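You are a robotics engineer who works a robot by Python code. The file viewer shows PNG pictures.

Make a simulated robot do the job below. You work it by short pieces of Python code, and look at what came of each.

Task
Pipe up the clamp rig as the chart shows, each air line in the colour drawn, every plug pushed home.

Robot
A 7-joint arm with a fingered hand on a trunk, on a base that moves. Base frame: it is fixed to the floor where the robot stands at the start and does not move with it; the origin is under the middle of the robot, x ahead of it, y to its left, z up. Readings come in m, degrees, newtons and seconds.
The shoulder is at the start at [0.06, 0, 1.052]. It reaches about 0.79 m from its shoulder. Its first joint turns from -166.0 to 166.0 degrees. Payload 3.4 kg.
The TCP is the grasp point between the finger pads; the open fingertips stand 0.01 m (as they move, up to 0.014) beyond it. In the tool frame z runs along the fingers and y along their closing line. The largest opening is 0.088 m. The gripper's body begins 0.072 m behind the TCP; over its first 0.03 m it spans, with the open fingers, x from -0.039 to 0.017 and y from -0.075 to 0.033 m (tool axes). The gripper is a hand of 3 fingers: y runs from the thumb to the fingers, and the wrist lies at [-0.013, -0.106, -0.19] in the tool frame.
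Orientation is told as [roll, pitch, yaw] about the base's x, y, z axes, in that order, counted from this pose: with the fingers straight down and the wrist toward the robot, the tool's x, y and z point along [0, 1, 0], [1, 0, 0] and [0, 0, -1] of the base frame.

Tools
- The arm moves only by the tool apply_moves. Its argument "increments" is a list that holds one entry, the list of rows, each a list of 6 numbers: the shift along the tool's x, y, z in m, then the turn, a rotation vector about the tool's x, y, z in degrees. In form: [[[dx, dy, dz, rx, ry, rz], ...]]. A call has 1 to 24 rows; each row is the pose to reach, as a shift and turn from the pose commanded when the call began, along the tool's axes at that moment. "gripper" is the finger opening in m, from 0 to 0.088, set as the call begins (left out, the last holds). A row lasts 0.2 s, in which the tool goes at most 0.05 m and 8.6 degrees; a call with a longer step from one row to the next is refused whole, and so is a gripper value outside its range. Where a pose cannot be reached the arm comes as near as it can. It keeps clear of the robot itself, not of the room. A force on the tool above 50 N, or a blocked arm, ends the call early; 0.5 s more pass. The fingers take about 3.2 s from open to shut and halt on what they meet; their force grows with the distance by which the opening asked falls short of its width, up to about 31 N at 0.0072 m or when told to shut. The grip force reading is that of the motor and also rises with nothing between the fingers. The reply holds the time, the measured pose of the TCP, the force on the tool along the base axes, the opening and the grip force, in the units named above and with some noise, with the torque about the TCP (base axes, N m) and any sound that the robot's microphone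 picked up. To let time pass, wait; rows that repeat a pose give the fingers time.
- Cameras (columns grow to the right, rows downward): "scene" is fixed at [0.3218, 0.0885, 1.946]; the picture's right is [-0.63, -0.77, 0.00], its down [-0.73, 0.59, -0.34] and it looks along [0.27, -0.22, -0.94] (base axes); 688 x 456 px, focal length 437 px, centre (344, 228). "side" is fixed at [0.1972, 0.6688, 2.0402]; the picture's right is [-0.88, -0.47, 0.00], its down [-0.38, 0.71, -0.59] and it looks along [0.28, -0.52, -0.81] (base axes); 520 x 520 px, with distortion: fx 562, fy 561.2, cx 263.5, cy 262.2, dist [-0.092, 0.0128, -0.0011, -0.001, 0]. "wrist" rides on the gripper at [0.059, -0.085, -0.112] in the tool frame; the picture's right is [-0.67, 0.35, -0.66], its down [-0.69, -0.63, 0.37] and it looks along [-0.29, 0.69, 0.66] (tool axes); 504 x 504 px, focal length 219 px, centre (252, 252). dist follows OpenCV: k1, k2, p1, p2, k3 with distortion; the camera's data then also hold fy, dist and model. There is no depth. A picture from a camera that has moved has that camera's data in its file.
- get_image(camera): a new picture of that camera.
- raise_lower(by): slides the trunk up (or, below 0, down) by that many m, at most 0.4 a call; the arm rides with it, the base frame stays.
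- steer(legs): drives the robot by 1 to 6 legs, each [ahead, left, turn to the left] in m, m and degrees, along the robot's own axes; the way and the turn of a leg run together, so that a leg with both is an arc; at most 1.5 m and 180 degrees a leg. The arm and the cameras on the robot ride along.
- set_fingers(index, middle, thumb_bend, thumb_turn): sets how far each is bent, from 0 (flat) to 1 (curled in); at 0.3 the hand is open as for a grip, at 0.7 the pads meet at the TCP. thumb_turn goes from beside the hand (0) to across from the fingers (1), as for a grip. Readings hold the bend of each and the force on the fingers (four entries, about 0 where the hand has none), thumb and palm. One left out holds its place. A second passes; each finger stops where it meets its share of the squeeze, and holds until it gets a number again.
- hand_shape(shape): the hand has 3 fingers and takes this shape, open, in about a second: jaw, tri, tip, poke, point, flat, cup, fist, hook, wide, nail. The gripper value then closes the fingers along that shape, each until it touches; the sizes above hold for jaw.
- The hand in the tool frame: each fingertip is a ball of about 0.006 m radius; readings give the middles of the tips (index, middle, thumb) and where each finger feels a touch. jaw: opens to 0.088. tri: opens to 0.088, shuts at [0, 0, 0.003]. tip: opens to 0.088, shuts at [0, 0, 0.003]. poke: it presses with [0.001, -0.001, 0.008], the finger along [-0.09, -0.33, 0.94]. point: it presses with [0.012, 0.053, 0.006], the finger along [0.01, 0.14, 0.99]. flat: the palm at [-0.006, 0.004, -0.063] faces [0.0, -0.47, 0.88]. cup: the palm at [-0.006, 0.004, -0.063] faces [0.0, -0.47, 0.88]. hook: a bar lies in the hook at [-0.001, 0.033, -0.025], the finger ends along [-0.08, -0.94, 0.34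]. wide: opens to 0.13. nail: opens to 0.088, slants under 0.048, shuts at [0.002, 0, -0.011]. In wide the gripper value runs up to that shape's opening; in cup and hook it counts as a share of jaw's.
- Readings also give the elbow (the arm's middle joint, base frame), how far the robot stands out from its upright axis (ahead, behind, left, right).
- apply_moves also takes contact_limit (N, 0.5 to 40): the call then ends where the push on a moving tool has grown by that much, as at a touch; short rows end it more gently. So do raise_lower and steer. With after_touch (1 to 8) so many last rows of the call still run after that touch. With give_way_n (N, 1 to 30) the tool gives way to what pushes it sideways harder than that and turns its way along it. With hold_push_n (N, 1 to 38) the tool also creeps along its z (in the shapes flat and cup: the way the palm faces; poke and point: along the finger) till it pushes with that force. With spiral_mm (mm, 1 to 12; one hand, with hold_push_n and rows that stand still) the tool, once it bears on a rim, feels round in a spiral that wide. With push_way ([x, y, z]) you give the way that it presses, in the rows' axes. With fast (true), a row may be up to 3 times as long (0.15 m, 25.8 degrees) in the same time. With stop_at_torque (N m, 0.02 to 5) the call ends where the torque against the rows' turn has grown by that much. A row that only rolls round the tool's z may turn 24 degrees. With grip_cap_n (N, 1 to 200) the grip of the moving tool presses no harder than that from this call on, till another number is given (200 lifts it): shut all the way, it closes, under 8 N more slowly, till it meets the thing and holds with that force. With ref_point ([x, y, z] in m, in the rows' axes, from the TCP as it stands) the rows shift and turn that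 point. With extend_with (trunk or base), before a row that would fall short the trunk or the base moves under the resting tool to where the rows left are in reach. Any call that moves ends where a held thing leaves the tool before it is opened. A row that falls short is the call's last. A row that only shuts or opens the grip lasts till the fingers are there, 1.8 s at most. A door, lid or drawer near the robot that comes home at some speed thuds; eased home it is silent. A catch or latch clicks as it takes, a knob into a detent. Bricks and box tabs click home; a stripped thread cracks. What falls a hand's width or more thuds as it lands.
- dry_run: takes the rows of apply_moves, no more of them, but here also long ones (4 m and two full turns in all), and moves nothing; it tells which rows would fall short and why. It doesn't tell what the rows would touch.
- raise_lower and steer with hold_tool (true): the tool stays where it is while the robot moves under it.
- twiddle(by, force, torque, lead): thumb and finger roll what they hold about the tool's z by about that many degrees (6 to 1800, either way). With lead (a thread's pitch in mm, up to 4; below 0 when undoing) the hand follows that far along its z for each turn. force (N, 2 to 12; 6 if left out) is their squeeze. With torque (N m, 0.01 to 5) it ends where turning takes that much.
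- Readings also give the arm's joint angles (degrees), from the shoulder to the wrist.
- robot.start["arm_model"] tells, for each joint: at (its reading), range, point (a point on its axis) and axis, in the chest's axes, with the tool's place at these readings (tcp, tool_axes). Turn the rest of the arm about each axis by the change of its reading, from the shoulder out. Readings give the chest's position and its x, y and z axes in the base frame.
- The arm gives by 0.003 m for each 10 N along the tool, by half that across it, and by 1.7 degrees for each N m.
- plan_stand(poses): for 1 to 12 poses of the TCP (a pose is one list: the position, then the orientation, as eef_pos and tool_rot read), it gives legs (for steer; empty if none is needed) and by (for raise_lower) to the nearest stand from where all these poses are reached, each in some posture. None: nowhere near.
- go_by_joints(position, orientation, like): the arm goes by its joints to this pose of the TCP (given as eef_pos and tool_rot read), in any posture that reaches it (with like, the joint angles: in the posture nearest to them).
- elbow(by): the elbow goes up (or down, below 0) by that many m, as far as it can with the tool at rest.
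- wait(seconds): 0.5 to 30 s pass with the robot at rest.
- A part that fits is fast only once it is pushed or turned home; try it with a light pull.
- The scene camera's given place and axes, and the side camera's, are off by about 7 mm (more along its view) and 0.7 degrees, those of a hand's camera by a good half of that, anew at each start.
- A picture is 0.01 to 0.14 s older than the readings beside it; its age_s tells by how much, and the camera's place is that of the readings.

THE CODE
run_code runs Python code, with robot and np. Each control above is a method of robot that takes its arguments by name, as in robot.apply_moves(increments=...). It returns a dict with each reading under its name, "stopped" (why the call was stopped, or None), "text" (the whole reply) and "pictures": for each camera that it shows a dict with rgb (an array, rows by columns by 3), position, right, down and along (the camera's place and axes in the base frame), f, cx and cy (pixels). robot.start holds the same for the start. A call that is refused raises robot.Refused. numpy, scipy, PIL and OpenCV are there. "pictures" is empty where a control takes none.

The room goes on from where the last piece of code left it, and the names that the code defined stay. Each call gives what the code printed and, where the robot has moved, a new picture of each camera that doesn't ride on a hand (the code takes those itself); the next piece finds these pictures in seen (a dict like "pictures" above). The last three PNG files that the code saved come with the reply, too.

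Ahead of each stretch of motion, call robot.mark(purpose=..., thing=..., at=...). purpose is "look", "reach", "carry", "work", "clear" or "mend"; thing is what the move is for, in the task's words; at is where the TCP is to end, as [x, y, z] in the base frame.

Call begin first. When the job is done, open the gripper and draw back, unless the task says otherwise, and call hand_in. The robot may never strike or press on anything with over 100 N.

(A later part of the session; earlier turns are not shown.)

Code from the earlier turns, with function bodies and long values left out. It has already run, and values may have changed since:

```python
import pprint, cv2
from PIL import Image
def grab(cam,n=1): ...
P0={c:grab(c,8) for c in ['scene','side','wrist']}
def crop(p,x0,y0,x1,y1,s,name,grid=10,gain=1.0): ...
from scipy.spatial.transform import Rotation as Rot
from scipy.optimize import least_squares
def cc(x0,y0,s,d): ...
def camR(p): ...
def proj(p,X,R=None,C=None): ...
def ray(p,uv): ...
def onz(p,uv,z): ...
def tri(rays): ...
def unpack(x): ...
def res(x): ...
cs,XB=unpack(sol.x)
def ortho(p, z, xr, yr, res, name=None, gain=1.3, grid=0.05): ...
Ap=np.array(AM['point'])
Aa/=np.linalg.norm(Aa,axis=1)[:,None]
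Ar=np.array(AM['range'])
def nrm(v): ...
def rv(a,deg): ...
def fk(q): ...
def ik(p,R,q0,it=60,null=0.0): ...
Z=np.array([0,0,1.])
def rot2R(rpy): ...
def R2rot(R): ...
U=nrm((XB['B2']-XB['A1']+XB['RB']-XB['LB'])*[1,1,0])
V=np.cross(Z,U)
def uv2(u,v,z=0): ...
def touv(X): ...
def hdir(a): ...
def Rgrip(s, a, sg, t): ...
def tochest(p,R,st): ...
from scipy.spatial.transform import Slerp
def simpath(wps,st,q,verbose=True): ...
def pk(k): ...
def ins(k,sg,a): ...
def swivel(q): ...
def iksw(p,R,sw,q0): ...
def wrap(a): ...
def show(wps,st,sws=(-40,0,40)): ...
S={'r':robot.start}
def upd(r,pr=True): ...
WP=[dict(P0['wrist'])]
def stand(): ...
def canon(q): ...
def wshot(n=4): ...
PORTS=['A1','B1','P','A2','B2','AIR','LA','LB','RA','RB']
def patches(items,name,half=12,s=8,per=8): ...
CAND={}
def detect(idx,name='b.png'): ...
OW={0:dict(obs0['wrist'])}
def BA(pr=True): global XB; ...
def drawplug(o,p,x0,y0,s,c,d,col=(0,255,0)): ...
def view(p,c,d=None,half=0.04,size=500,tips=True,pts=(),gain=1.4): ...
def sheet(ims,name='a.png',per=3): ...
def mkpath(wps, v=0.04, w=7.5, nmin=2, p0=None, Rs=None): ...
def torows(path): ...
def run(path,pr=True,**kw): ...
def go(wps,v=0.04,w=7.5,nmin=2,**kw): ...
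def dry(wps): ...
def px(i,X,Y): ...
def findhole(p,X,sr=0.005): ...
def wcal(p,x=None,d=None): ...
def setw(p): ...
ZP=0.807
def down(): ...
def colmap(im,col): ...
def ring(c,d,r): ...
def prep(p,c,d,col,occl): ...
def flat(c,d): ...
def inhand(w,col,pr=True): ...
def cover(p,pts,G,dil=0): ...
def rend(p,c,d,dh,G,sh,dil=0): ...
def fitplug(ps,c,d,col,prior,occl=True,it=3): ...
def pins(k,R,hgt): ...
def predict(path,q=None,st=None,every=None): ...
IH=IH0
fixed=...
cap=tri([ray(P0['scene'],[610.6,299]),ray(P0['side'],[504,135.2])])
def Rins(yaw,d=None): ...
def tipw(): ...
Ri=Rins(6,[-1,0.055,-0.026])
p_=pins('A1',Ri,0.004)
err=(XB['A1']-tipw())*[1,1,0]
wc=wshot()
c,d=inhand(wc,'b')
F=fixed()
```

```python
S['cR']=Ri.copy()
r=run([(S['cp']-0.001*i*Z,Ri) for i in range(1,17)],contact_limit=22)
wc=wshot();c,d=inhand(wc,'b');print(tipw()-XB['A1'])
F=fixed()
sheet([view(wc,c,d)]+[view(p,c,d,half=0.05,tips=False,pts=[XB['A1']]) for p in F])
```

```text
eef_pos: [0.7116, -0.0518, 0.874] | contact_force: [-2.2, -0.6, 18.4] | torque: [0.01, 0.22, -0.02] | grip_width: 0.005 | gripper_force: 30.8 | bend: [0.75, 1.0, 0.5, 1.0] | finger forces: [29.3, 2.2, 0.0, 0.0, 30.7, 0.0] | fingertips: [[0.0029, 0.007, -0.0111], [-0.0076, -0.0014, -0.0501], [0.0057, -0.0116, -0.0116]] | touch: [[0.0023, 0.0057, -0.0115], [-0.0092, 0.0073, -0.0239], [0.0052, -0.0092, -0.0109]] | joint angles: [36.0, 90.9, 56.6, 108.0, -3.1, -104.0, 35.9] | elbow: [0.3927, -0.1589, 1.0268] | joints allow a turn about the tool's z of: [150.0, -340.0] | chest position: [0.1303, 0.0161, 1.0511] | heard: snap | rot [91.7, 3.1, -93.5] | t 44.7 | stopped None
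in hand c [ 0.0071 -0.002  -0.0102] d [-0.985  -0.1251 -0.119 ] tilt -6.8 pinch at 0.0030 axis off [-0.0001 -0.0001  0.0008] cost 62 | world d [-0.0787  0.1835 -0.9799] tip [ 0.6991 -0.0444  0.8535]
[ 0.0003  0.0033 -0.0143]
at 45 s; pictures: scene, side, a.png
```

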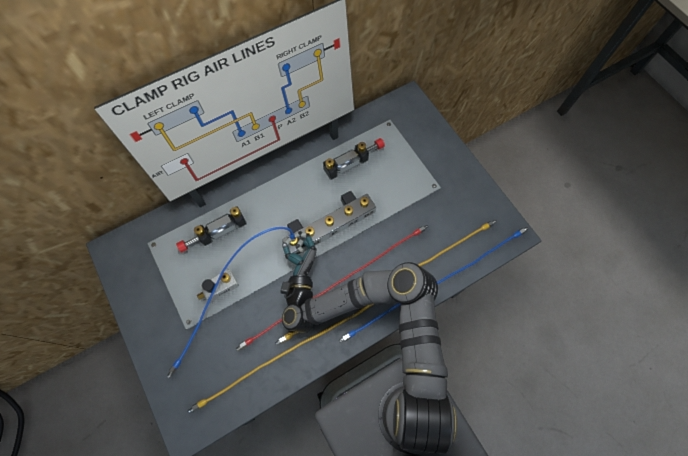

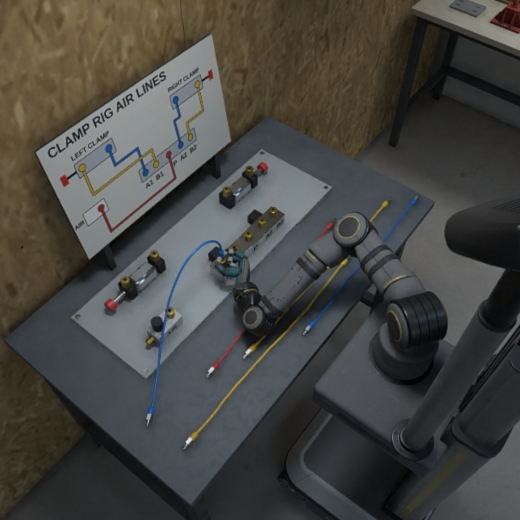

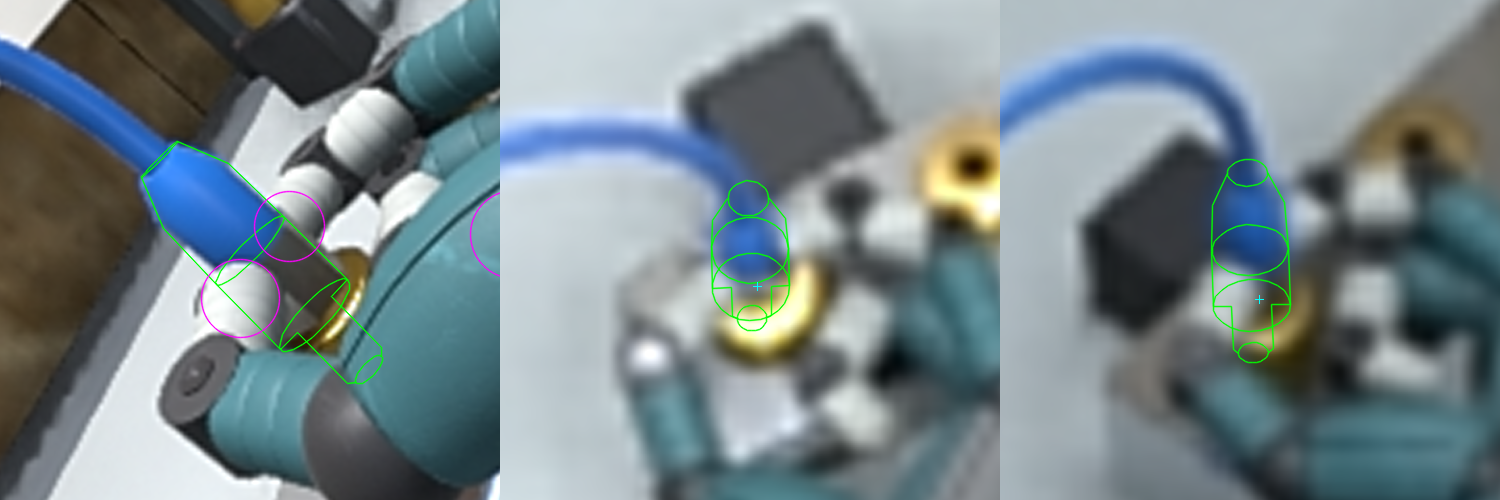

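```python
p_=S['cp'].copy();p_[2]=0.881
r=run(mkpath([(p_,Ri)],v=0.005)+[(p_,Ri)]*2)
wc=wshot()
def vert(c,d): return list(d[:2]/0.002)+list((c-XB[KEY])[:2]/0.002)
KEY='A1';c,d,co=fitplug([wc],XB['A1']+0.015*Z,-Z,'b',vert);print(c-XB['A1'],co)
F=fixed(6)
Image.fromarray(np.hstack([ortho(p,0.807,(0.5,0.7),(0.25,0.45),0.00027,grid=0.02) for p in F])).save('b.png')
sheet([view(wc,c,d)]+[view(p,c,d,half=0.05,tips=False,pts=[XB['A1']]) for p in F])
```

```text
eef_pos: [0.7105, -0.0515, 0.8782] | contact_force: [-3.4, -0.6, -7.7] | mean force: [-3.3, 0.06, -6.82] | torque: [-0.02, -0.07, 0.01] | grip_width: 0.0048 | gripper_force: 30.0 | bend: [0.75, 1.0, 0.5, 1.0] | finger forces: [29.2, 3.7, 0.0, 0.1, 30.9, 0.1] | fingertips: [[0.0025, 0.0072, -0.0109], [-0.0076, -0.0014, -0.0501], [0.0023, -0.0119, -0.0119]] | touch: [[0.0031, 0.0051, -0.0108], [-0.0093, 0.0084, -0.0247], [0.0027, -0.009, -0.0115]] | joint angles: [36.4, 90.2, 57.1, 109.1, -2.3, -104.2, 35.5] | elbow: [0.391, -0.161, 1.0308] | joints allow a turn about the tool's z of: [150.0, -340.0] | chest position: [0.1324, 0.0174, 1.0513] | rot [91.3, 3.2, -93.6] | t 46.2 | stopped None
[-0.0022  0.0008  0.0168] 52.713806417367884
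at 46 s; pictures: scene, side, b.png, a.png
```

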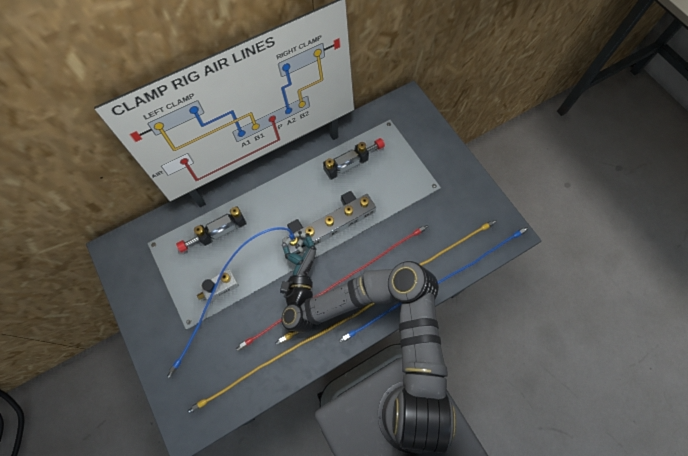

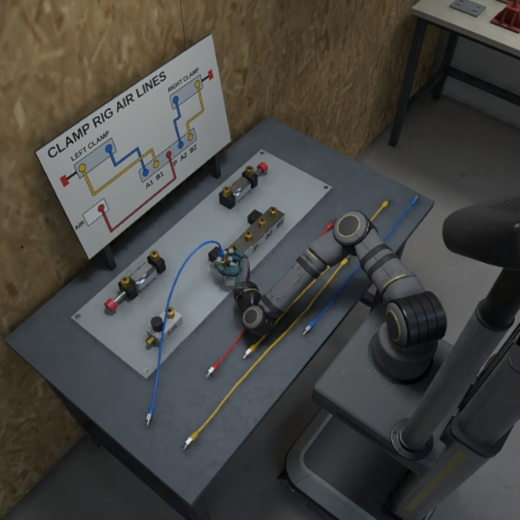

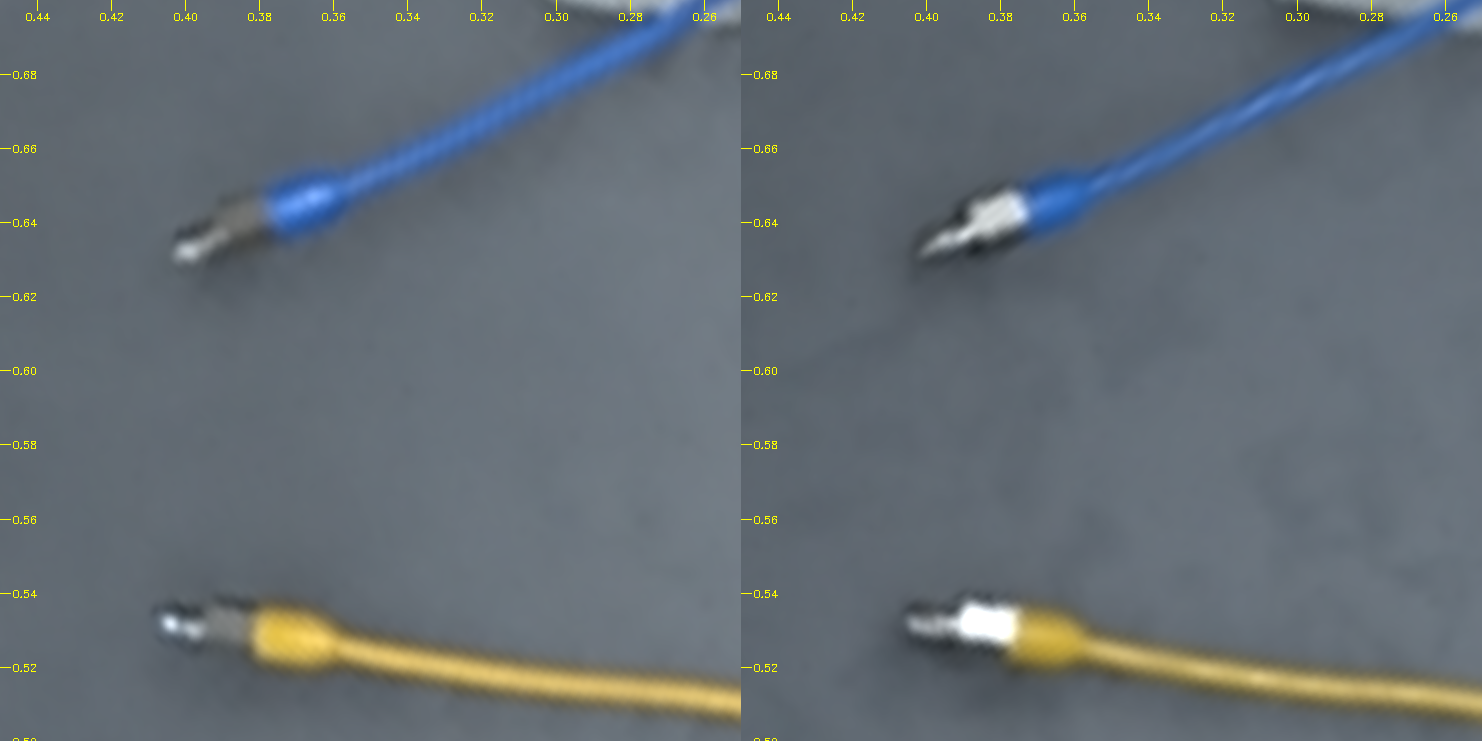

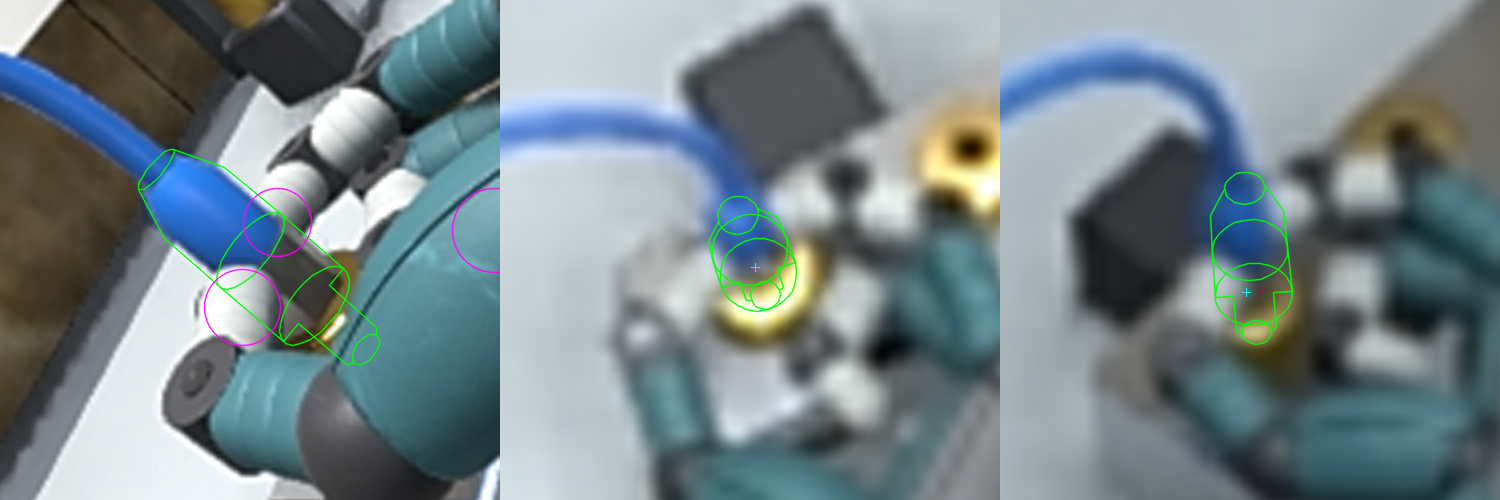

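```python
from scipy.ndimage import distance_transform_edt,map_coordinates,gaussian_filter
def hmask(p,col):
    im=p['f32'];R,G,B=im[...,0],im[...,1],im[...,2]
    if col=='b': return ((B-R)/(B+8)>0.33)&((B-G)/(B+8)>0.18)
    if col=='r': return ((R-G)/(R+8)>0.3)&(G-B<12)
    return ((R-B)/(R+8)>0.33)&(G/R.clip(1)>0.72)&(R>100)
HOSE={};HL={'b':0.51,'r':0.515,'y':0.59}
def trace(key,ps,col,e0,d0,e1,d1,init=None,hgt=0.12,N=21):
    # e: sleeve/hex boundary, d: stem direction of each end
    a=e0-d0*0.0205;b=e1-d1*0.0205;L=HL[col]/(N-1);t=np.linspace(0,1,N)[:,None]
    X=init if init is not None else (1-t)**3*a+3*(1-t)**2*t*(a-d0*hgt*1.6)+3*(1-t)*t*t*(b-d1*hgt*1.6)+t**3*b
    DT=[gaussian_filter(distance_transform_edt(~hmask(p,col)),0.7) for p in ps]
    def f(x):
        P=np.vstack([a,x.reshape(-1,3),b]);r=[]
        for p,D in zip(ps,DT):
            uv=proj(p,P);dep=(P-p['C'])@p['R'][:,2];ok=(dep>0.03)&(uv>0).all(1)&(uv[:,0]<D.shape[1])&(uv[:,1]<D.shape[0])
            v=map_coordinates(D,[uv[:,1]-.5,uv[:,0]-.5],order=1,mode='nearest')*np.abs(dep)/p['f']*ok
            r.append(np.sqrt(np.log1p((v/0.004)**2))*2)
        s=np.diff(P,axis=0);r.append((np.linalg.norm(s,axis=1)-L)/0.0006)
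        r.append((np.diff(np.vstack([-d0*L,s,d1*L]),axis=0)/0.004).ravel());r.append(np.minimum(P[:,2]-0.803,0)/0.001)
        return np.concatenate(r)
    s=least_squares(f,X[1:-1].ravel(),x_scale=0.01,diff_step=1e-4,max_nfev=80);HOSE[key]=np.vstack([e0+d0*0.02,a,s.x.reshape(-1,3),b,e1+d1*0.02]);print(key,'cost %.0f top %.3f'%(s.cost,HOSE[key][:,2].max()))
def showhoses(ps,name='b.png'):
    ims=[]
    for p in ps:
        box=(140,90,560,440) if p['f']==P0['scene']['f'] else ((60,110,480,460) if 'dist' in p else (0,0,504,504));s=700/(box[3]-box[1])
        o=crop(p,*box,s,None,grid=0,gain=1.3)
        for H in HOSE.values():
            for X in H:
                if (X-p['C'])@p['R'][:,2]>0.03:
                    q=(proj(p,X)-box[:2])*s;cv2.circle(o,(int(q[0]),int(q[1])),2,(0,255,0),-1)
        ims.append(cv2.resize(o,(o.shape[1],700)))
    Image.fromarray(np.hstack(ims)).save(name)
def seg(a,b,r,n=4): return [(np.array(a)+(np.array(b)-np.array(a))*t,r) for t in np.linspace(0,1,n)]
HAND={'index':seg((0.003,0.019,-0.011),(0.008,0.04,-0.035),0.008)+seg((0.008,0.04,-0.035),(0.008,0.025,-0.07),0.01),
 'thumb':seg((0.002,-0.02,-0.011),(0.005,-0.04,-0.015),0.008)+seg((0.005,-0.04,-0.015),(0.005,-0.04,-0.045),0.01)+seg((0.005,-0.04,-0.045),(0,-0.02,-0.075),0.014),
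 'middle':seg((-0.009,0.01,-0.031),(-0.015,0.028,-0.045),0.008)+seg((-0.015,0.028,-0.045),(-0.016,0.025,-0.07),0.009),
 'palm':seg((-0.005,0.012,-0.075),(-0.013,-0.05,-0.115),0.024),'wrist':seg((-0.013,-0.06,-0.128),(-0.013,-0.106,-0.19),0.036)+[(np.array([-0.013,-0.106,-0.19]),0.046)],
 'cam':[(np.array([0.062,-0.092,-0.119]),0.022)]+seg((0.06,-0.09,-0.12),(0.01,-0.06,-0.13),0.008)}
HP=np.array([p for k in HAND for p,r in HAND[k]]);HR=np.array([r for k in HAND for p,r in HAND[k]]);HN=[k for k in HAND for _ in HAND[k]]
O=XB['P']*[1,1,0]
BOX={'table':(-0.61,0.49,-0.33,0.31,0.804),'manif':(-0.136,0.136,-0.024,0.056,0.845),'air':(-0.395,-0.285,-0.023,0.023,0.846),'knob':(-0.37,-0.337,-0.016,0.016,0.88),
 'lcl':(-0.395,-0.195,0.125,0.175,0.85),'rcl':(0.075,0.275,0.125,0.175,0.85),'chart':(-0.34,0.22,0.24,0.3,1.25)}
for k in PORTS: u,v,z=touv(XB[k]);BOX['p'+k]=(u-0.011,u+0.011,v-0.011,v+0.011,z)
def dense(H):
    t=np.linspace(0,len(H)-1,4*len(H));return np.stack([np.interp(t,np.arange(len(H)),H[:,j]) for j in range(3)],1)
def check(path,q=None,st=None,thr=0.02,every=None):
    q=np.array(S['r']['joint angles']) if q is None else np.array(q);st=stand() if st is None else st;best={};Hs={k:dense(H) for k,H in HOSE.items()};me=0;mm=999;mdq=0
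    for i,(p,R) in enumerate(path):
        q0=q;q,e=ik(*tochest(p,R,st),q);me=max(me,e);mm=min(mm,np.minimum(q-Ar[:,0],Ar[:,1]-q).min());mdq=max(mdq,np.abs(q-q0).max())
        pts=fk(q)[2]@rv(Z,st[2]).T+[st[0],st[1],st[3]]
        X=np.vstack([p+HP@R.T,np.linspace(pts[5],pts[3],8)]);rr=np.concatenate([HR,np.linspace(0.04,0.055,8)]);nn=HN+['forearm']*8
        Q=np.stack([(X-O)@U,(X-O)@V,X[:,2]],1);D={}
        for k,b in BOX.items():
            dd=np.stack([np.maximum(b[0]-Q[:,0],Q[:,0]-b[1]),np.maximum(b[2]-Q[:,1],Q[:,1]-b[3]),Q[:,2]-b[4]],1)
            D[k]=np.linalg.norm(dd.clip(0),axis=1)+np.minimum(dd.max(1),0)-rr
        for k,H in Hs.items(): D['hose'+k]=np.linalg.norm(X[:,None]-H[None],axis=2).min(1)-rr-0.004
        for k,d in D.items():
            for n in set(nn):
                m=min(x for x,n2 in zip(d,nn) if n2==n)
                if m<best.get((k,n),(thr,))[0]: best[(k,n)]=(m,i)
        if i==len(path)-1 or (every and i%every==every-1): print(' row',i,np.round(q),'elbow z %.2f sw %.0f'%(pts[3][2],swivel(q)))
    print(' err %.3f margin %.0f maxdq %.0f |'%(me,mm,mdq),'; '.join('%s/%s %.0f@%d'%(k[0],k[1],v[0]*1000,v[1]) for k,v in sorted(best.items(),key=lambda x:x[1][0])))
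    return q
cL=np.array([0.6425,0.3755,0.808]);sL=nrm([-0.35,0.937,-0.12])
trace('B1',F+[wc],'b',XB['A1']+0.016*Z,-Z,cL,sL);showhoses(F)
print(np.array([touv(x) for x in HOSE['B1'][::3]]))
GN=np.array([0.002,-0.0005,-0.0108])
Rp=Rgrip(sL*[1,1,0],-Z,1,22);pg=cL-Rp@GN
back=S['cp']-0.04*S['cR'][:,2]
pa=mkpath([(back+0.004*Z,S['cR']),(uv2(-0.2,-0.12,0.96),Slerp([0,1],Rot.from_matrix([S['cR'],Rp]))(0.3).as_matrix()),(pg+0.14*Z-0.03*V,Rp),(pg+0.04*Z,Rp)])
q=check(pa,every=3)
q=check(mkpath([(pg,Rp)],p0=pg+0.04*Z,Rs=Rp),q)
R_=Rgrip(-Z,hdir(-40),1,25);p_=XB['LA']+0.016*Z-R_@GN
q=check(mkpath([(pg+0.13*Z,Rp),(p_+0.09*Z,R_),(p_,R_)],p0=pg,Rs=Rp),q,every=3)
```

```text
B1 cost 16 top 0.974
[[-0.1101 -0.0003  0.8639]
 [-0.1265  0.0076  0.9506]
 [-0.1965  0.0131  0.9745]
 [-0.2669  0.0014  0.9513]
 [-0.3226 -0.0144  0.9018]
 [-0.3772 -0.0402  0.8554]
 [-0.4365 -0.0771  0.8249]
 [-0.5003 -0.1163  0.8104]]
 row 2 [  41.   81.   55.  130.   -4. -108.   30.] elbow z 1.07 sw -69
 row 5 [  44.   67.   60.  146.   -1. -100.   19.] elbow z 1.14 sw -61
 row 8 [ 43.  57.  69. 147.   8. -82.   8.] elbow z 1.18 sw -54
 row 11 [ 39.  50.  76. 143.  20. -61.  -6.] elbow z 1.21 sw -48
 row 14 [ 25.  43.  73. 128.  37. -37. -26.] elbow z 1.23 sw -41
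 row 17 [ -7.  41.  45. 103.  80. -14. -70.] elbow z 1.23 sw -28
 row 20 [-13.  57.  43.  88.  97. -15. -99.] elbow z 1.17 sw -35
 err 0.016 margin 0 maxdq 26 | hoseB1/thumb 9@0; pA1/thumb 11@0; pA1/middle 12@0; pA1/index 13@0; pB1/index 13@0; hoseB1/index 13@0; manif/middle 19@0
 row 2 [-18.  60.  35.  86.  85. -11. -85.] elbow z 1.16 sw -31
 err 0.000 margin 58 maxdq 7 | table/thumb -4@2; table/index -3@2; hoseB1/middle 4@2; hoseB1/thumb 8@2; hoseB1/index 8@2; table/middle 11@2
 row 2 [  -9.   53.   47.   88.  107.  -21. -113.] elbow z 1.19 sw -36
 row 5 [  -2.   47.   52.   85.  109.  -34. -134.] elbow z 1.21 sw -35
 row 8 [  -1.   44.   46.   83.  100.  -36. -145.] elbow z 1.22 sw -31
 row 11 [  -2.   45.   36.   82.   81.  -33. -145.] elbow z 1.22 sw -24
 row 14 [  -2.   55.   26.   76.   45.  -32. -128.] elbow z 1.17 sw -21
 row 16 [  -2.   61.   25.   74.   37.  -34. -123.] elbow z 1.15 sw -22
 err 0.000 margin 26 maxdq 14 | hoseB1/wrist -38@15; hoseB1/cam 1@14; hoseB1/forearm 4@16; pLA/index 8@16; pLA/thumb 9@16; table/thumb 10@0; hoseB1/palm 10@14; table/index 10@0; hoseB1/thumb 12@0; hoseB1/index 12@0; hoseB1/middle 16@0
at 46 s; pictures: b.png
```

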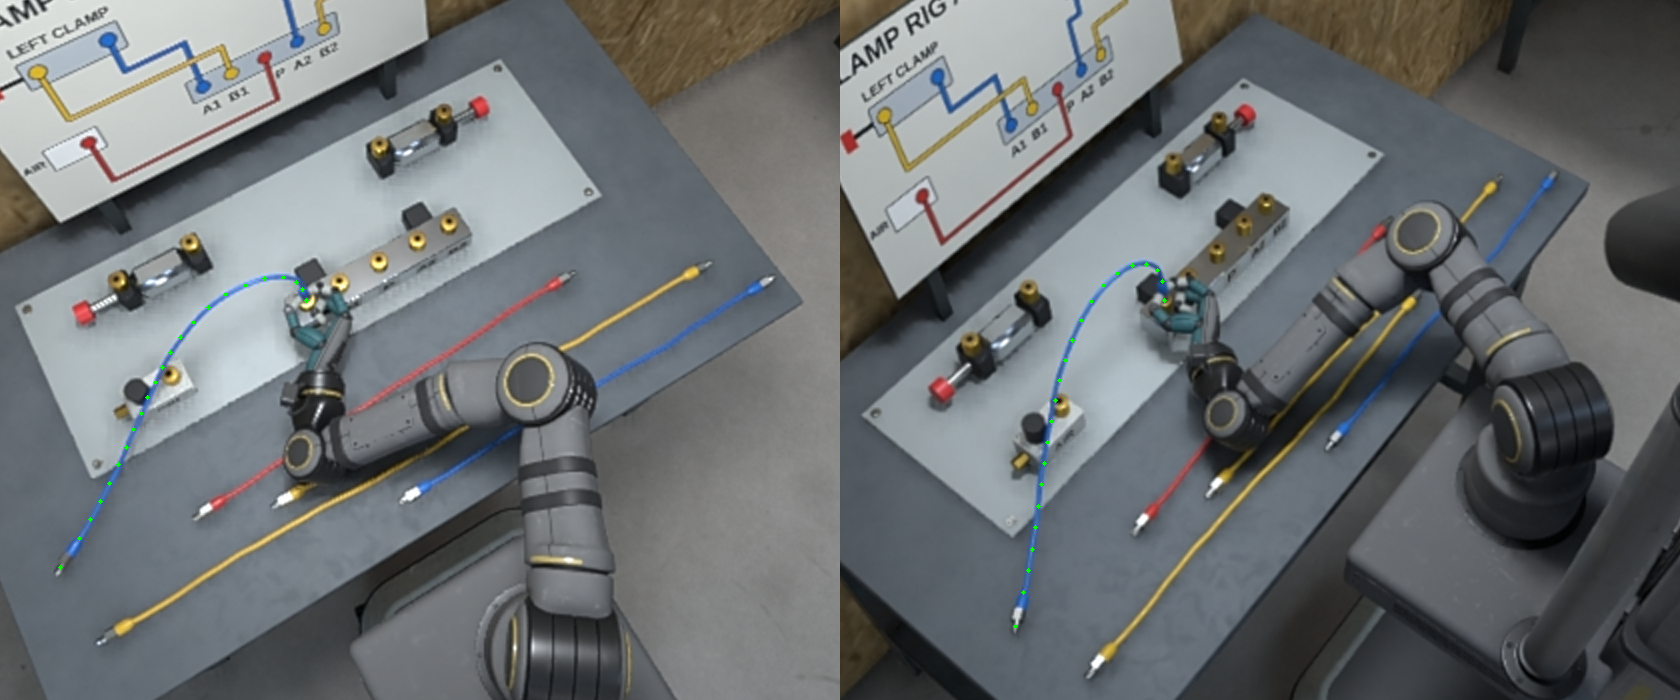

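```python
def slerp(Ra,Rb,t): return Slerp([0,1],Rot.from_matrix([Ra,Rb]))(t).as_matrix()
def mark(purpose,thing,at): robot.mark(purpose=purpose,thing=thing,at=[round(float(v),4) for v in at])
Rp=Rgrip(sL*[1,1,0],-Z,1,18);pg=cL-Rp@GN
back=S['cp']-0.04*S['cR'][:,2]
wps=[(back+0.004*Z,S['cR']),(uv2(-0.27,-0.1,0.97),slerp(S['cR'],Rp,0.3)),(pg+0.14*Z-0.03*V,Rp),(pg+0.035*Z,Rp)]
pa=mkpath(wps);q=check(pa,every=4)
mark('clear','blue plug in A1',back)
run([(S['cp'],S['cR'])],gripper=0.028)
mark('reach','blue air line, free plug',pg)
r=run(pa)
w=wshot();F=fixed()
def ontable(c,d): return [(c[2]-max(ZP,0.8+0.007-0.015*d[2],0.8+0.0035-0.028*d[2]))/0.0003,(d[2]-DZ)/0.04]
DZ=-0.1
cL,sL,co=fitplug([w],cL,sL,'b',ontable);print(cL,sL,co)
sheet([view(w,cL,sL),cv2.resize(w['rgb'],(500,500)),view(F[1],cL,sL)])
```

```text
row 3 [  36.   79.   59.  132.   -0. -109.   23.] elbow z 1.08 sw -70
 row 7 [ 33.  67.  70. 140.  10. -93.   3.] elbow z 1.14 sw -64
 row 11 [ 30.  59.  78. 135.  26. -67. -19.] elbow z 1.18 sw -57
 row 15 [ 16.  52.  74. 116.  54. -40. -53.] elbow z 1.20 sw -50
 row 19 [ -5.  66.  60.  88.  83. -31. -99.] elbow z 1.14 sw -52
 row 20 [ -6.  67.  59.  87.  82. -30. -99.] elbow z 1.14 sw -52
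 err 0.000 margin 5 maxdq 16 | hoseB1/thumb 10@0; pA1/thumb 11@0; hoseB1/index 12@0; pA1/middle 12@0; pA1/index 12@0; pB1/index 14@0; manif/middle 19@0
eef_pos: [0.7056, -0.0496, 0.8777] | contact_force: [-9.0, 3.6, 1.0] | mean force: [-3.53, 0.62, -0.83] | torque: [0.03, 0.1, -0.11] | grip_width: 0.0287 | gripper_force: 0.0 | bend: [0.68, 0.92, 0.48, 1.0] | finger forces: [0.1, 9.6, 0.0, 0.0, 0.0, 0.0] | fingertips: [[0.0011, 0.0201, -0.0109], [-0.0075, -0.0041, -0.0392], [0.0012, -0.0214, -0.0117]] | touch: [-, [-0.0085, 0.0091, -0.0196], -] | joint angles: [36.5, 90.2, 57.0, 109.7, -2.3, -104.8, 35.5] | elbow: [0.391, -0.161, 1.0308] | joints allow a turn about the tool's z of: [150.0, -340.0] | chest position: [0.1318, 0.0175, 1.051] | rot [91.1, 3.3, -93.7] | t 48.6 | stopped None
eef_pos: [0.6435, 0.3795, 0.8318] | contact_force: [-0.2, 0.2, -0.6] | torque: [0.02, 0.01, 0.01] | grip_width: 0.0283 | gripper_force: 0.1 | bend: [0.68, 0.93, 0.5, 1.0] | finger forces: [0.0, 0.0, 0.0, 0.0, 0.1, 0.1] | fingertips: [[-0.0005, 0.0207, -0.0103], [-0.0072, -0.0038, -0.0387], [0.0012, -0.0214, -0.0117]] | joint angles: [-5.7, 67.6, 59.1, 86.1, 82.7, -30.5, -100.1] | elbow: [0.4399, 0.0173, 1.1354] | joints allow a turn about the tool's z of: [80.0, -20.0] | chest position: [0.1327, 0.0176, 1.0504] | rot [17.9, -0.2, 20.6] | t 53.3 | stopped None
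[0.646  0.3776 0.8079] [-0.2297  0.9712 -0.063 ] 94.22899838761948
at 53 s; pictures: scene, side, a.png
```

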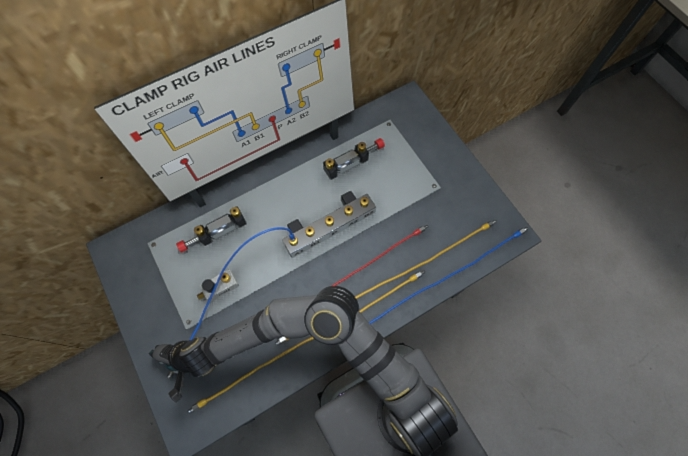

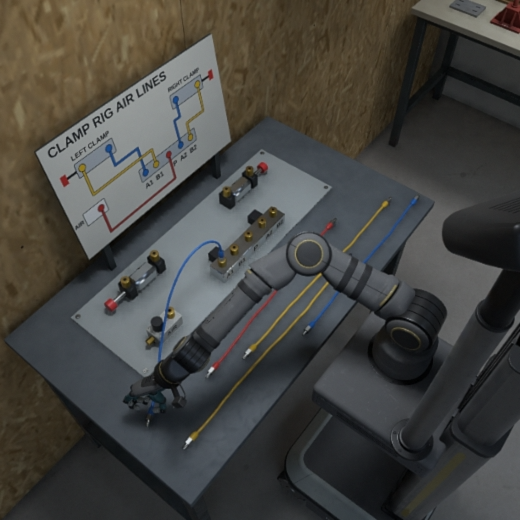

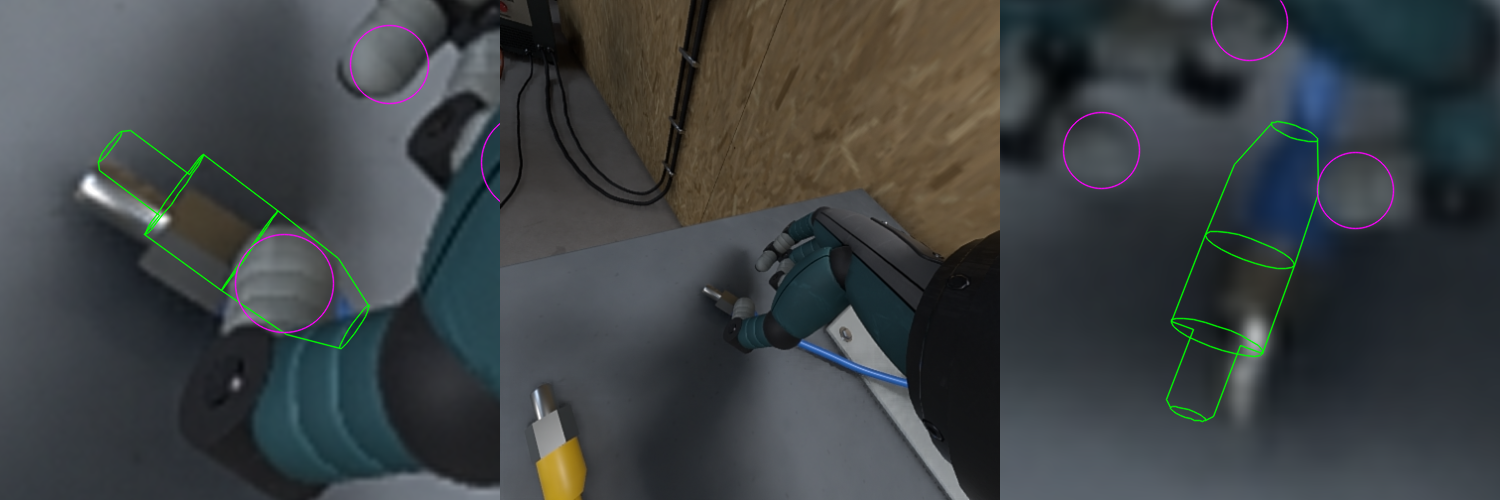

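```python
def fitpts(obs,c,d,prior):
    # obs: (picture, uv, axial position l, sigma px)
    a=nrm(np.cross(d,[0.31,0.52,0.8]));b=np.cross(d,a)
    un=lambda x:(c+x[:3]*0.001,nrm(d+0.03*(a*x[3]+b*x[4])))
    def f(x):
        c_,d_=un(x);return np.concatenate([(proj(p,c_+l*d_)-uv)/sg for p,uv,l,sg in obs]+[np.array(prior(c_,d_),float)])
    s=least_squares(f,np.zeros(5));return (*un(s.x),s.cost)
ob=[(w,px(-3,84,181),0.028,0.5),(w,px(-3,161,230),0.015,0.5),(w,px(-3,246,284),0.0,0.8),(F[1],px(-1,241,421),0.028,0.7),(F[1],px(-1,305,125),-0.0205,0.7)]
cL,sL,co=fitpts(ob,cL,sL,ontable);print(cL,sL,co)
sheet([view(w,cL,sL),view(F[1],cL,sL)])
```

```text
[0.6518 0.4082 0.8201] [ 0.2351  0.8131 -0.5326] 665.7580408745206
at 53 s; pictures: a.png
```

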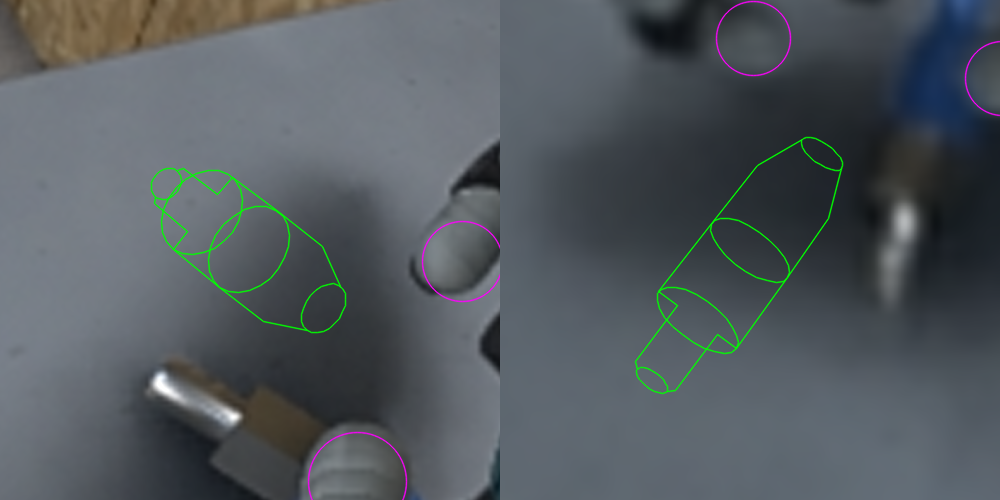

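```python
ob=[(w,px(-4,84,181),0.028,0.5),(w,px(-4,161,230),0.015,0.5),(w,px(-4,246,284),0.0,0.8),(F[1],px(-3,241,421),0.028,0.7),(F[1],px(-3,305,125),-0.0205,0.7)]
cL,sL,co=fitpts(ob,np.array([0.6425,0.3755,0.808]),nrm([-0.35,0.937,-0.12]),ontable);print(cL,sL,co)
sheet([view(w,cL,sL),view(F[1],cL,sL)])
```

```text
[0.6412 0.3752 0.8082] [-0.319   0.9445 -0.0783] 6.258095096494931
at 53 s; pictures: a.png
```

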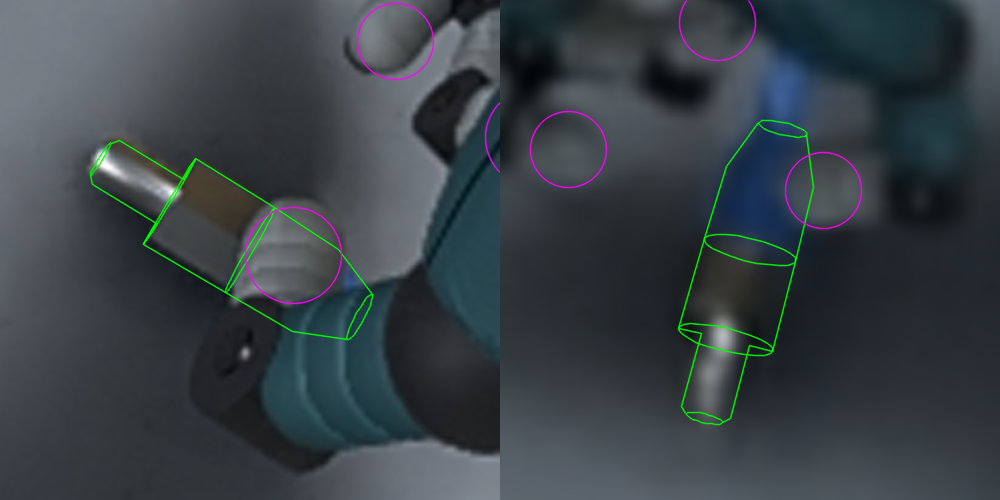

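```python
GN=np.array([0.002,-0.0015,-0.0108])
def pinch(c,s,sg,tilt,l=-0.002,zoff=-0.0003):
    R=Rgrip(s*[1,1,0],-Z,sg,tilt);g=c+l*s;g[2]=max(g[2]+zoff,0.8066);pg=g-R@GN
    go([(pg+0.014*Z,R),(pg,R)],v=0.008)
    r=run([(pg,R)],gripper=0.0,grip_cap_n=10)
    print('tips z',((S['R']@np.array(r['fingertips']).T).T+S['p'])[[0,2],2])
    IH.update(c=S['R'].T@(c-S['p']),d=S['R'].T@s)
    return r
r=pinch(cL,sL,1,18)
wa=wshot();print(IH)
sheet([view(wa,cL,sL,size=750),view(wa,cL,None,size=750,tips=False,gain=2.2)])
```

```text
eef_pos: [0.6442, 0.3771, 0.7964] | contact_force: [0.2, 0.0, 0.8] | torque: [0.0, -0.02, -0.02] | grip_width: 0.0283 | gripper_force: 0.0 | bend: [0.68, 0.93, 0.5, 1.0] | finger forces: [0.1, 1.1, 0.0, 0.0, 0.0, 0.0] | fingertips: [[-0.0005, 0.0207, -0.0103], [-0.0072, -0.004, -0.0405], [0.0012, -0.0214, -0.0117]] | touch: [-, [-0.0072, 0.0026, -0.0198], -] | joint angles: [-8.0, 70.6, 55.2, 85.1, 75.0, -29.0, -91.3] | elbow: [0.4461, 0.0272, 1.1189] | joints allow a turn about the tool's z of: [80.0, -20.0] | chest position: [0.1326, 0.0175, 1.0504] | rot [17.9, -0.1, 18.5] | t 55.3 | stopped None
eef_pos: [0.644, 0.3774, 0.7963] | contact_force: [-0.1, 0.1, 2.2] | mean force: [0.3, -0.14, 1.1] | torque: [-0.02, 0.0, -0.01] | grip_width: 0.011 | gripper_force: 4.3 | bend: [0.74, 0.97, 0.5, 1.0] | finger forces: [5.0, 0.1, 0.1, 0.0, 5.5, 0.1] | fingertips: [[0.003, 0.0096, -0.011], [-0.0075, -0.0025, -0.0454], [0.002, -0.0138, -0.0114]] | touch: [[0.0018, 0.0053, -0.0104], -, [0.002, -0.0106, -0.0104]] | joint angles: [-8.0, 70.6, 55.2, 85.0, 75.0, -29.0, -91.3] | elbow: [0.4453, 0.0272, 1.1196] | joints allow a turn about the tool's z of: [80.0, -20.0] | chest position: [0.1325, 0.0175, 1.0504] | rot [17.9, -0.1, 18.5] | t 56.9 | stopped None
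tips z [0.8077 0.8077]
{'c': array([ 0.0025, -0.0033, -0.0117]), 'd': array([ 0.9246, -0.003 ,  0.3809])}
at 57 s; pictures: scene, side, a.png
```

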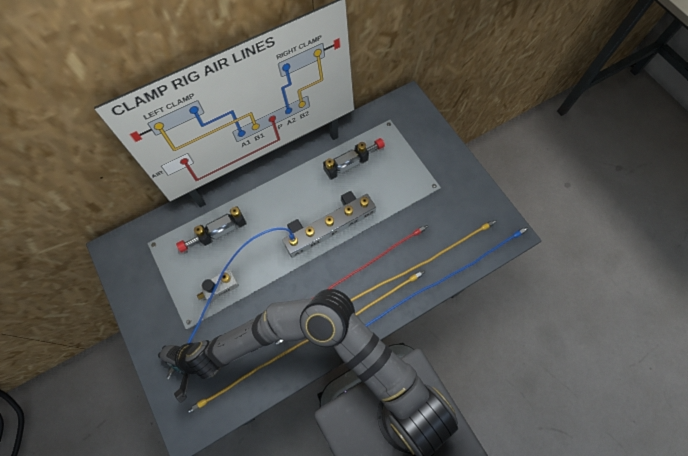

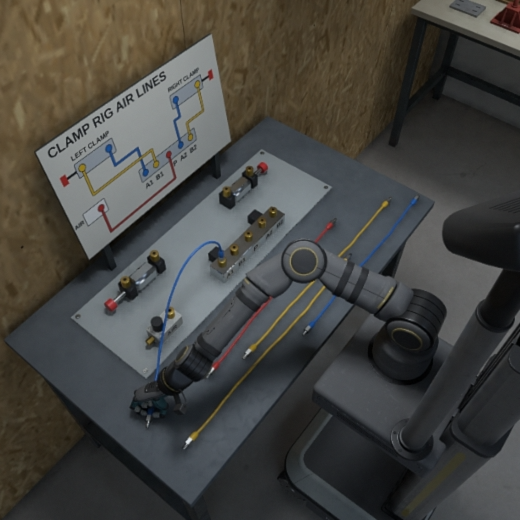

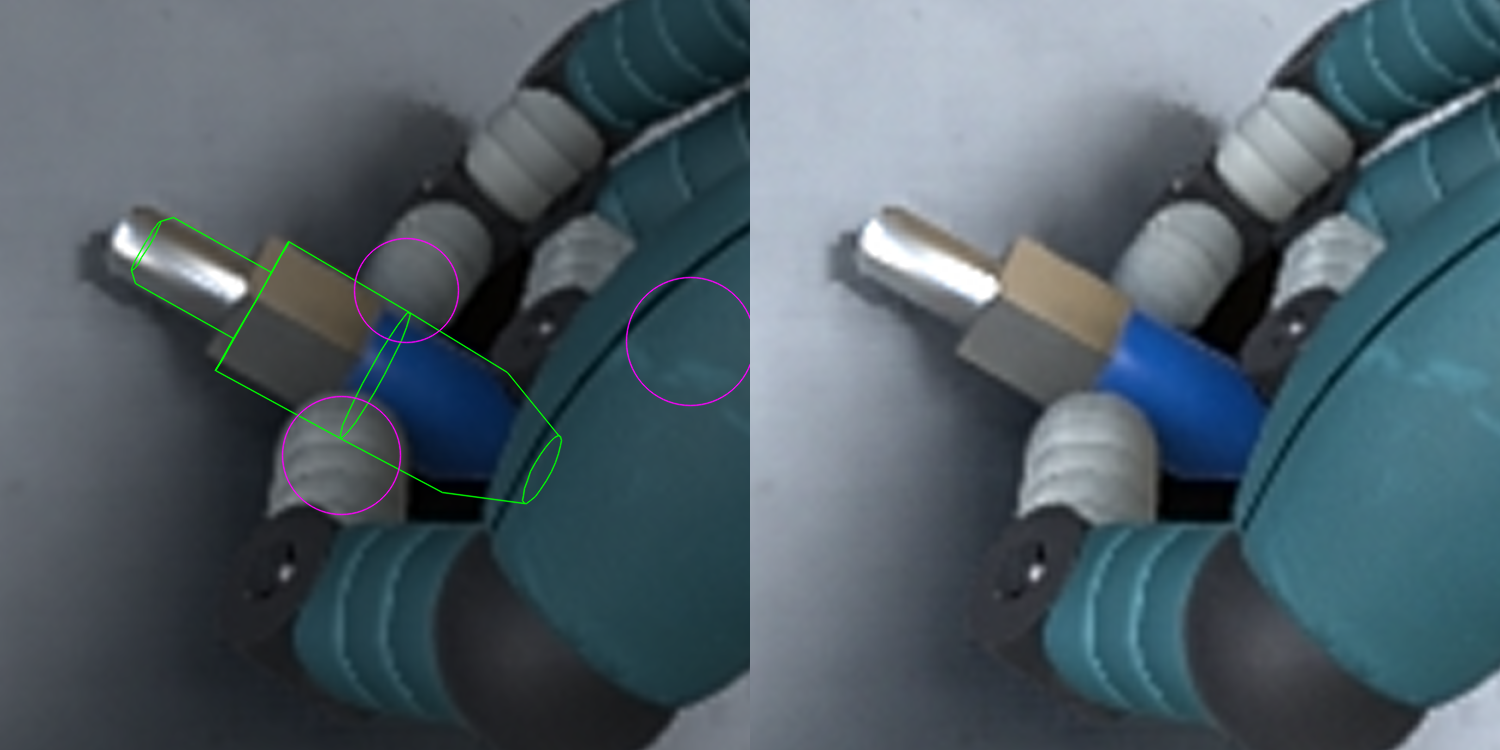

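```python
LT=0.029
PROF=[(LT,0.003),(LT-0.001,0.004),(0.0145,0.004),(0.0145,0.0075),(0.0,0.0075),(-0.0123,0.0072),(-0.0205,0.004)]
def pins(k,R,hgt): return XB[k]+hgt*Z-R@(IH['c']+LT*IH['d'])
def tipw(): return S['p']+S['R']@(IH['c']+LT*IH['d'])
IH['c']=np.array([0.004,-0.002,-0.0105])
HB1=HOSE.pop('B1')
Ri=Rins(-38);p_=pins('LA',Ri,0.02)
pa=[(S['cp']+0.001*Z,S['cR']),(S['cp']+0.005*Z,S['cR'])]+mkpath([(S['cp']+0.15*Z+0.02*U,S['cR']),(p_+0.09*Z,Ri),(p_,Ri)],v=0.035,w=6.5,p0=S['cp']+0.005*Z)
q=check(pa,every=4)
mark('carry','blue plug to the left clamp, inner port',p_)
r=run(pa,gripper=0.0,grip_cap_n=200)
wc=wshot();F=fixed();c=S['p']+S['R']@IH['c'];d=S['R']@IH['d']
sheet([view(wc,c+0.015*d,None,size=750,tips=False,pts=[XB['LA'],c,c+LT*d]),cv2.resize(wc['rgb'],(750,750))])
```

```text
row 3 [ -5.  64.  59.  89.  82. -31. -97.] elbow z 1.15 sw -51
 row 7 [   5.   53.   66.   88.   97.  -43. -125.] elbow z 1.20 sw -48
 row 11 [   8.   48.   62.   84.   91.  -46. -144.] elbow z 1.21 sw -43
 row 15 [   9.   49.   52.   82.   71.  -40. -150.] elbow z 1.21 sw -37
 row 19 [   9.   61.   42.   77.   35.  -38. -137.] elbow z 1.16 sw -35
 row 20 [   9.   62.   41.   76.   33.  -38. -136.] elbow z 1.15 sw -36
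 err 0.000 margin 22 maxdq 12 | table/thumb -3@0; table/index -2@0; table/middle 13@0
eef_pos: [0.8734, 0.0169, 0.9218] | contact_force: [0.0, 0.9, -0.3] | torque: [-0.01, 0.01, -0.04] | grip_width: 0.0058 | gripper_force: 14.0 | bend: [0.74, 1.0, 0.5, 1.0] | finger forces: [13.9, 0.0, 0.0, 0.1, 13.3, 0.0] | fingertips: [[0.0052, 0.0079, -0.0098], [-0.0072, -0.0005, -0.0505], [0.001, -0.0129, -0.0108]] | touch: [[0.0041, 0.0038, -0.0078], -, [0.0038, -0.0101, -0.0067]] | joint angles: [9.4, 63.0, 42.6, 75.4, 33.7, -38.4, -137.4] | elbow: [0.4304, -0.0504, 1.1453] | joints allow a turn about the tool's z of: [90.0, -20.0] | chest position: [0.1329, 0.0173, 1.0508] | rot [-67.8, -0.1, 42.2] | t 61.6 | stopped None
at 62 s; pictures: scene, side, a.png
```

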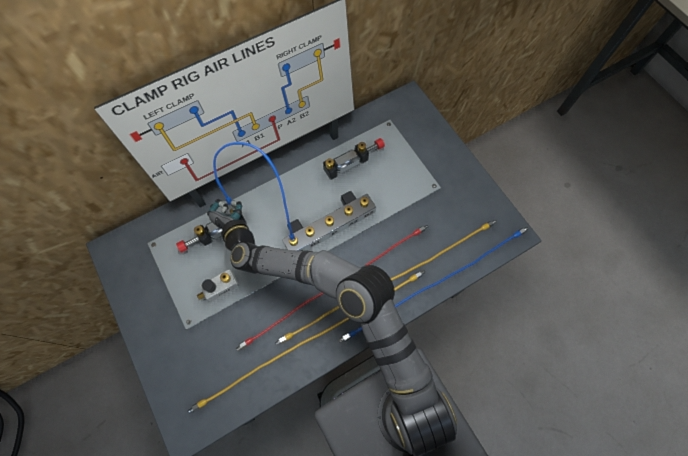

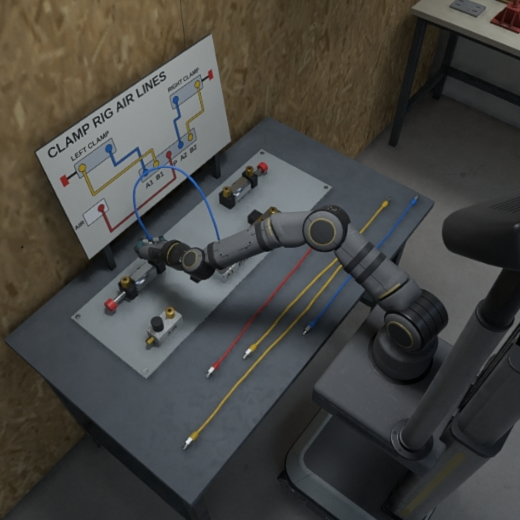

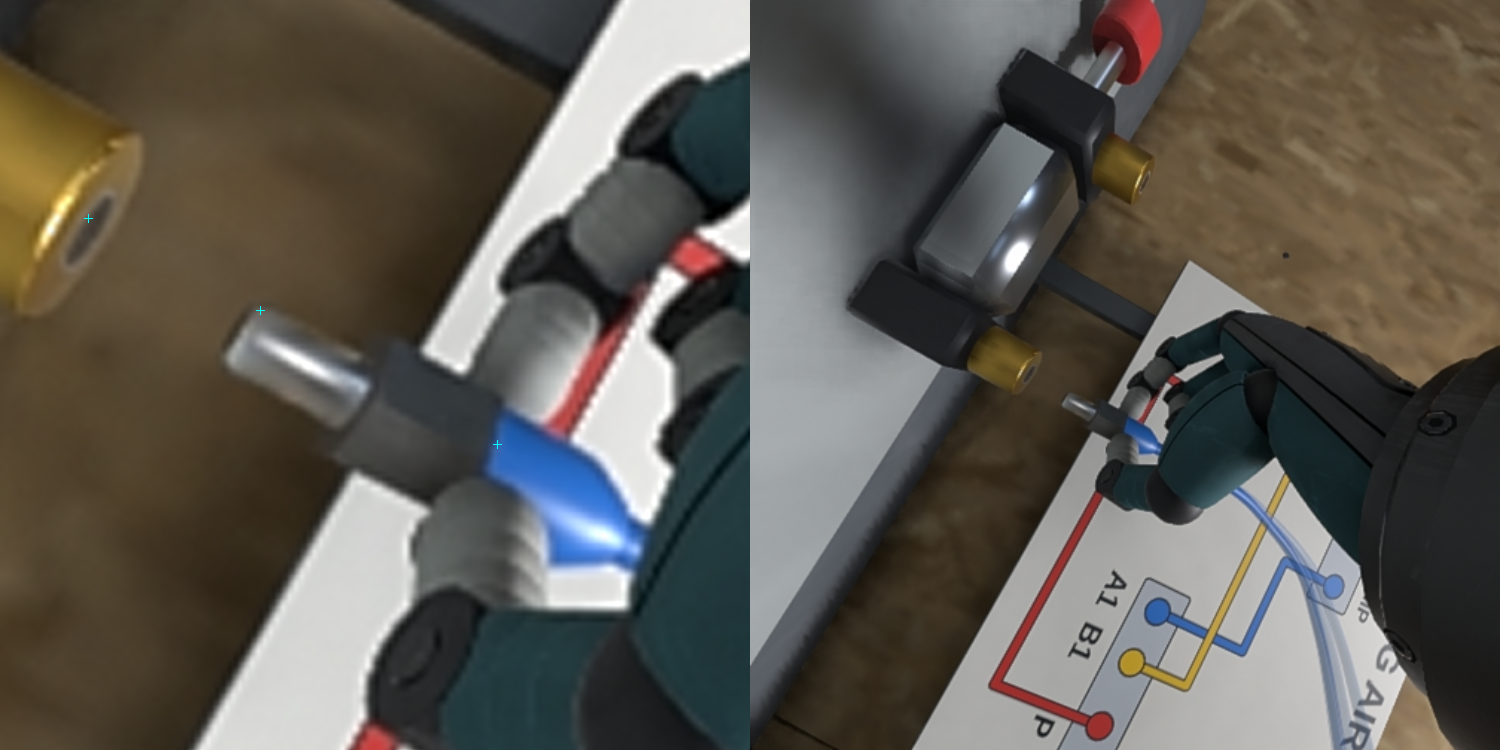

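```python
def handprior(w):
    t=w['tips'];tc=S['r'].get('touch');mid=(t[0]+t[2])/2;ax=nrm(nrm(t[0]-t[2])+np.array([0.04,1,0.04]))
    def prior(c,d):
        ct=w['tR'].T@(c-w['tp']);dt=w['tR'].T@d;q=ct+dt*((mid-ct)@dt)-mid
        return [q@ax/0.0005,dt@ax/0.04]
    return prior
def sethand(w,c,d,co):
    t=w['tips'];mid=(t[0]+t[2])/2
    IH['c']=ct=w['tR'].T@(c-w['tp']);IH['d']=dt=w['tR'].T@d;q=ct+dt*((mid-ct)@dt)-mid
    print('in hand c',ct,'d',dt,'tilt %.1f'%np.degrees(np.arcsin(dt[2])),'pinch at %.4f'%((mid-ct)@dt),'axis off',q,'cost %.1f'%co,'| world d',d,'tip',c+LT*d)
ob=[(wc,px(-1,241,340),LT,0.4),(wc,px(-1,360,398),0.0145,0.4),(wc,px(-1,478,460),0.0,0.6),(wc,px(-1,632,540),-0.0205,0.8)]
c,d,co=fitpts(ob,c,d,handprior(wc));sethand(wc,c,d,co);print(tipw()-XB['LA'])
detect([len(WP)-1]);F=fixed()
sheet([view(wc,c,d)]+[view(p,c,d,half=0.05,tips=True,pts=[XB['LA']]) for p in F])
```

```text
in hand c [ 0.0033 -0.0024 -0.0068] d [ 0.9587 -0.1547  0.2388] tilt 13.8 pinch at -0.0010 axis off [-0.0008  0.0002  0.0032] cost 1.8 | world d [-0.2081  0.0018 -0.9781] tip [0.8605 0.0209 0.8929]
[-0.0019 -0.0027  0.0202]
at 62 s; pictures: b.png, a.png
```

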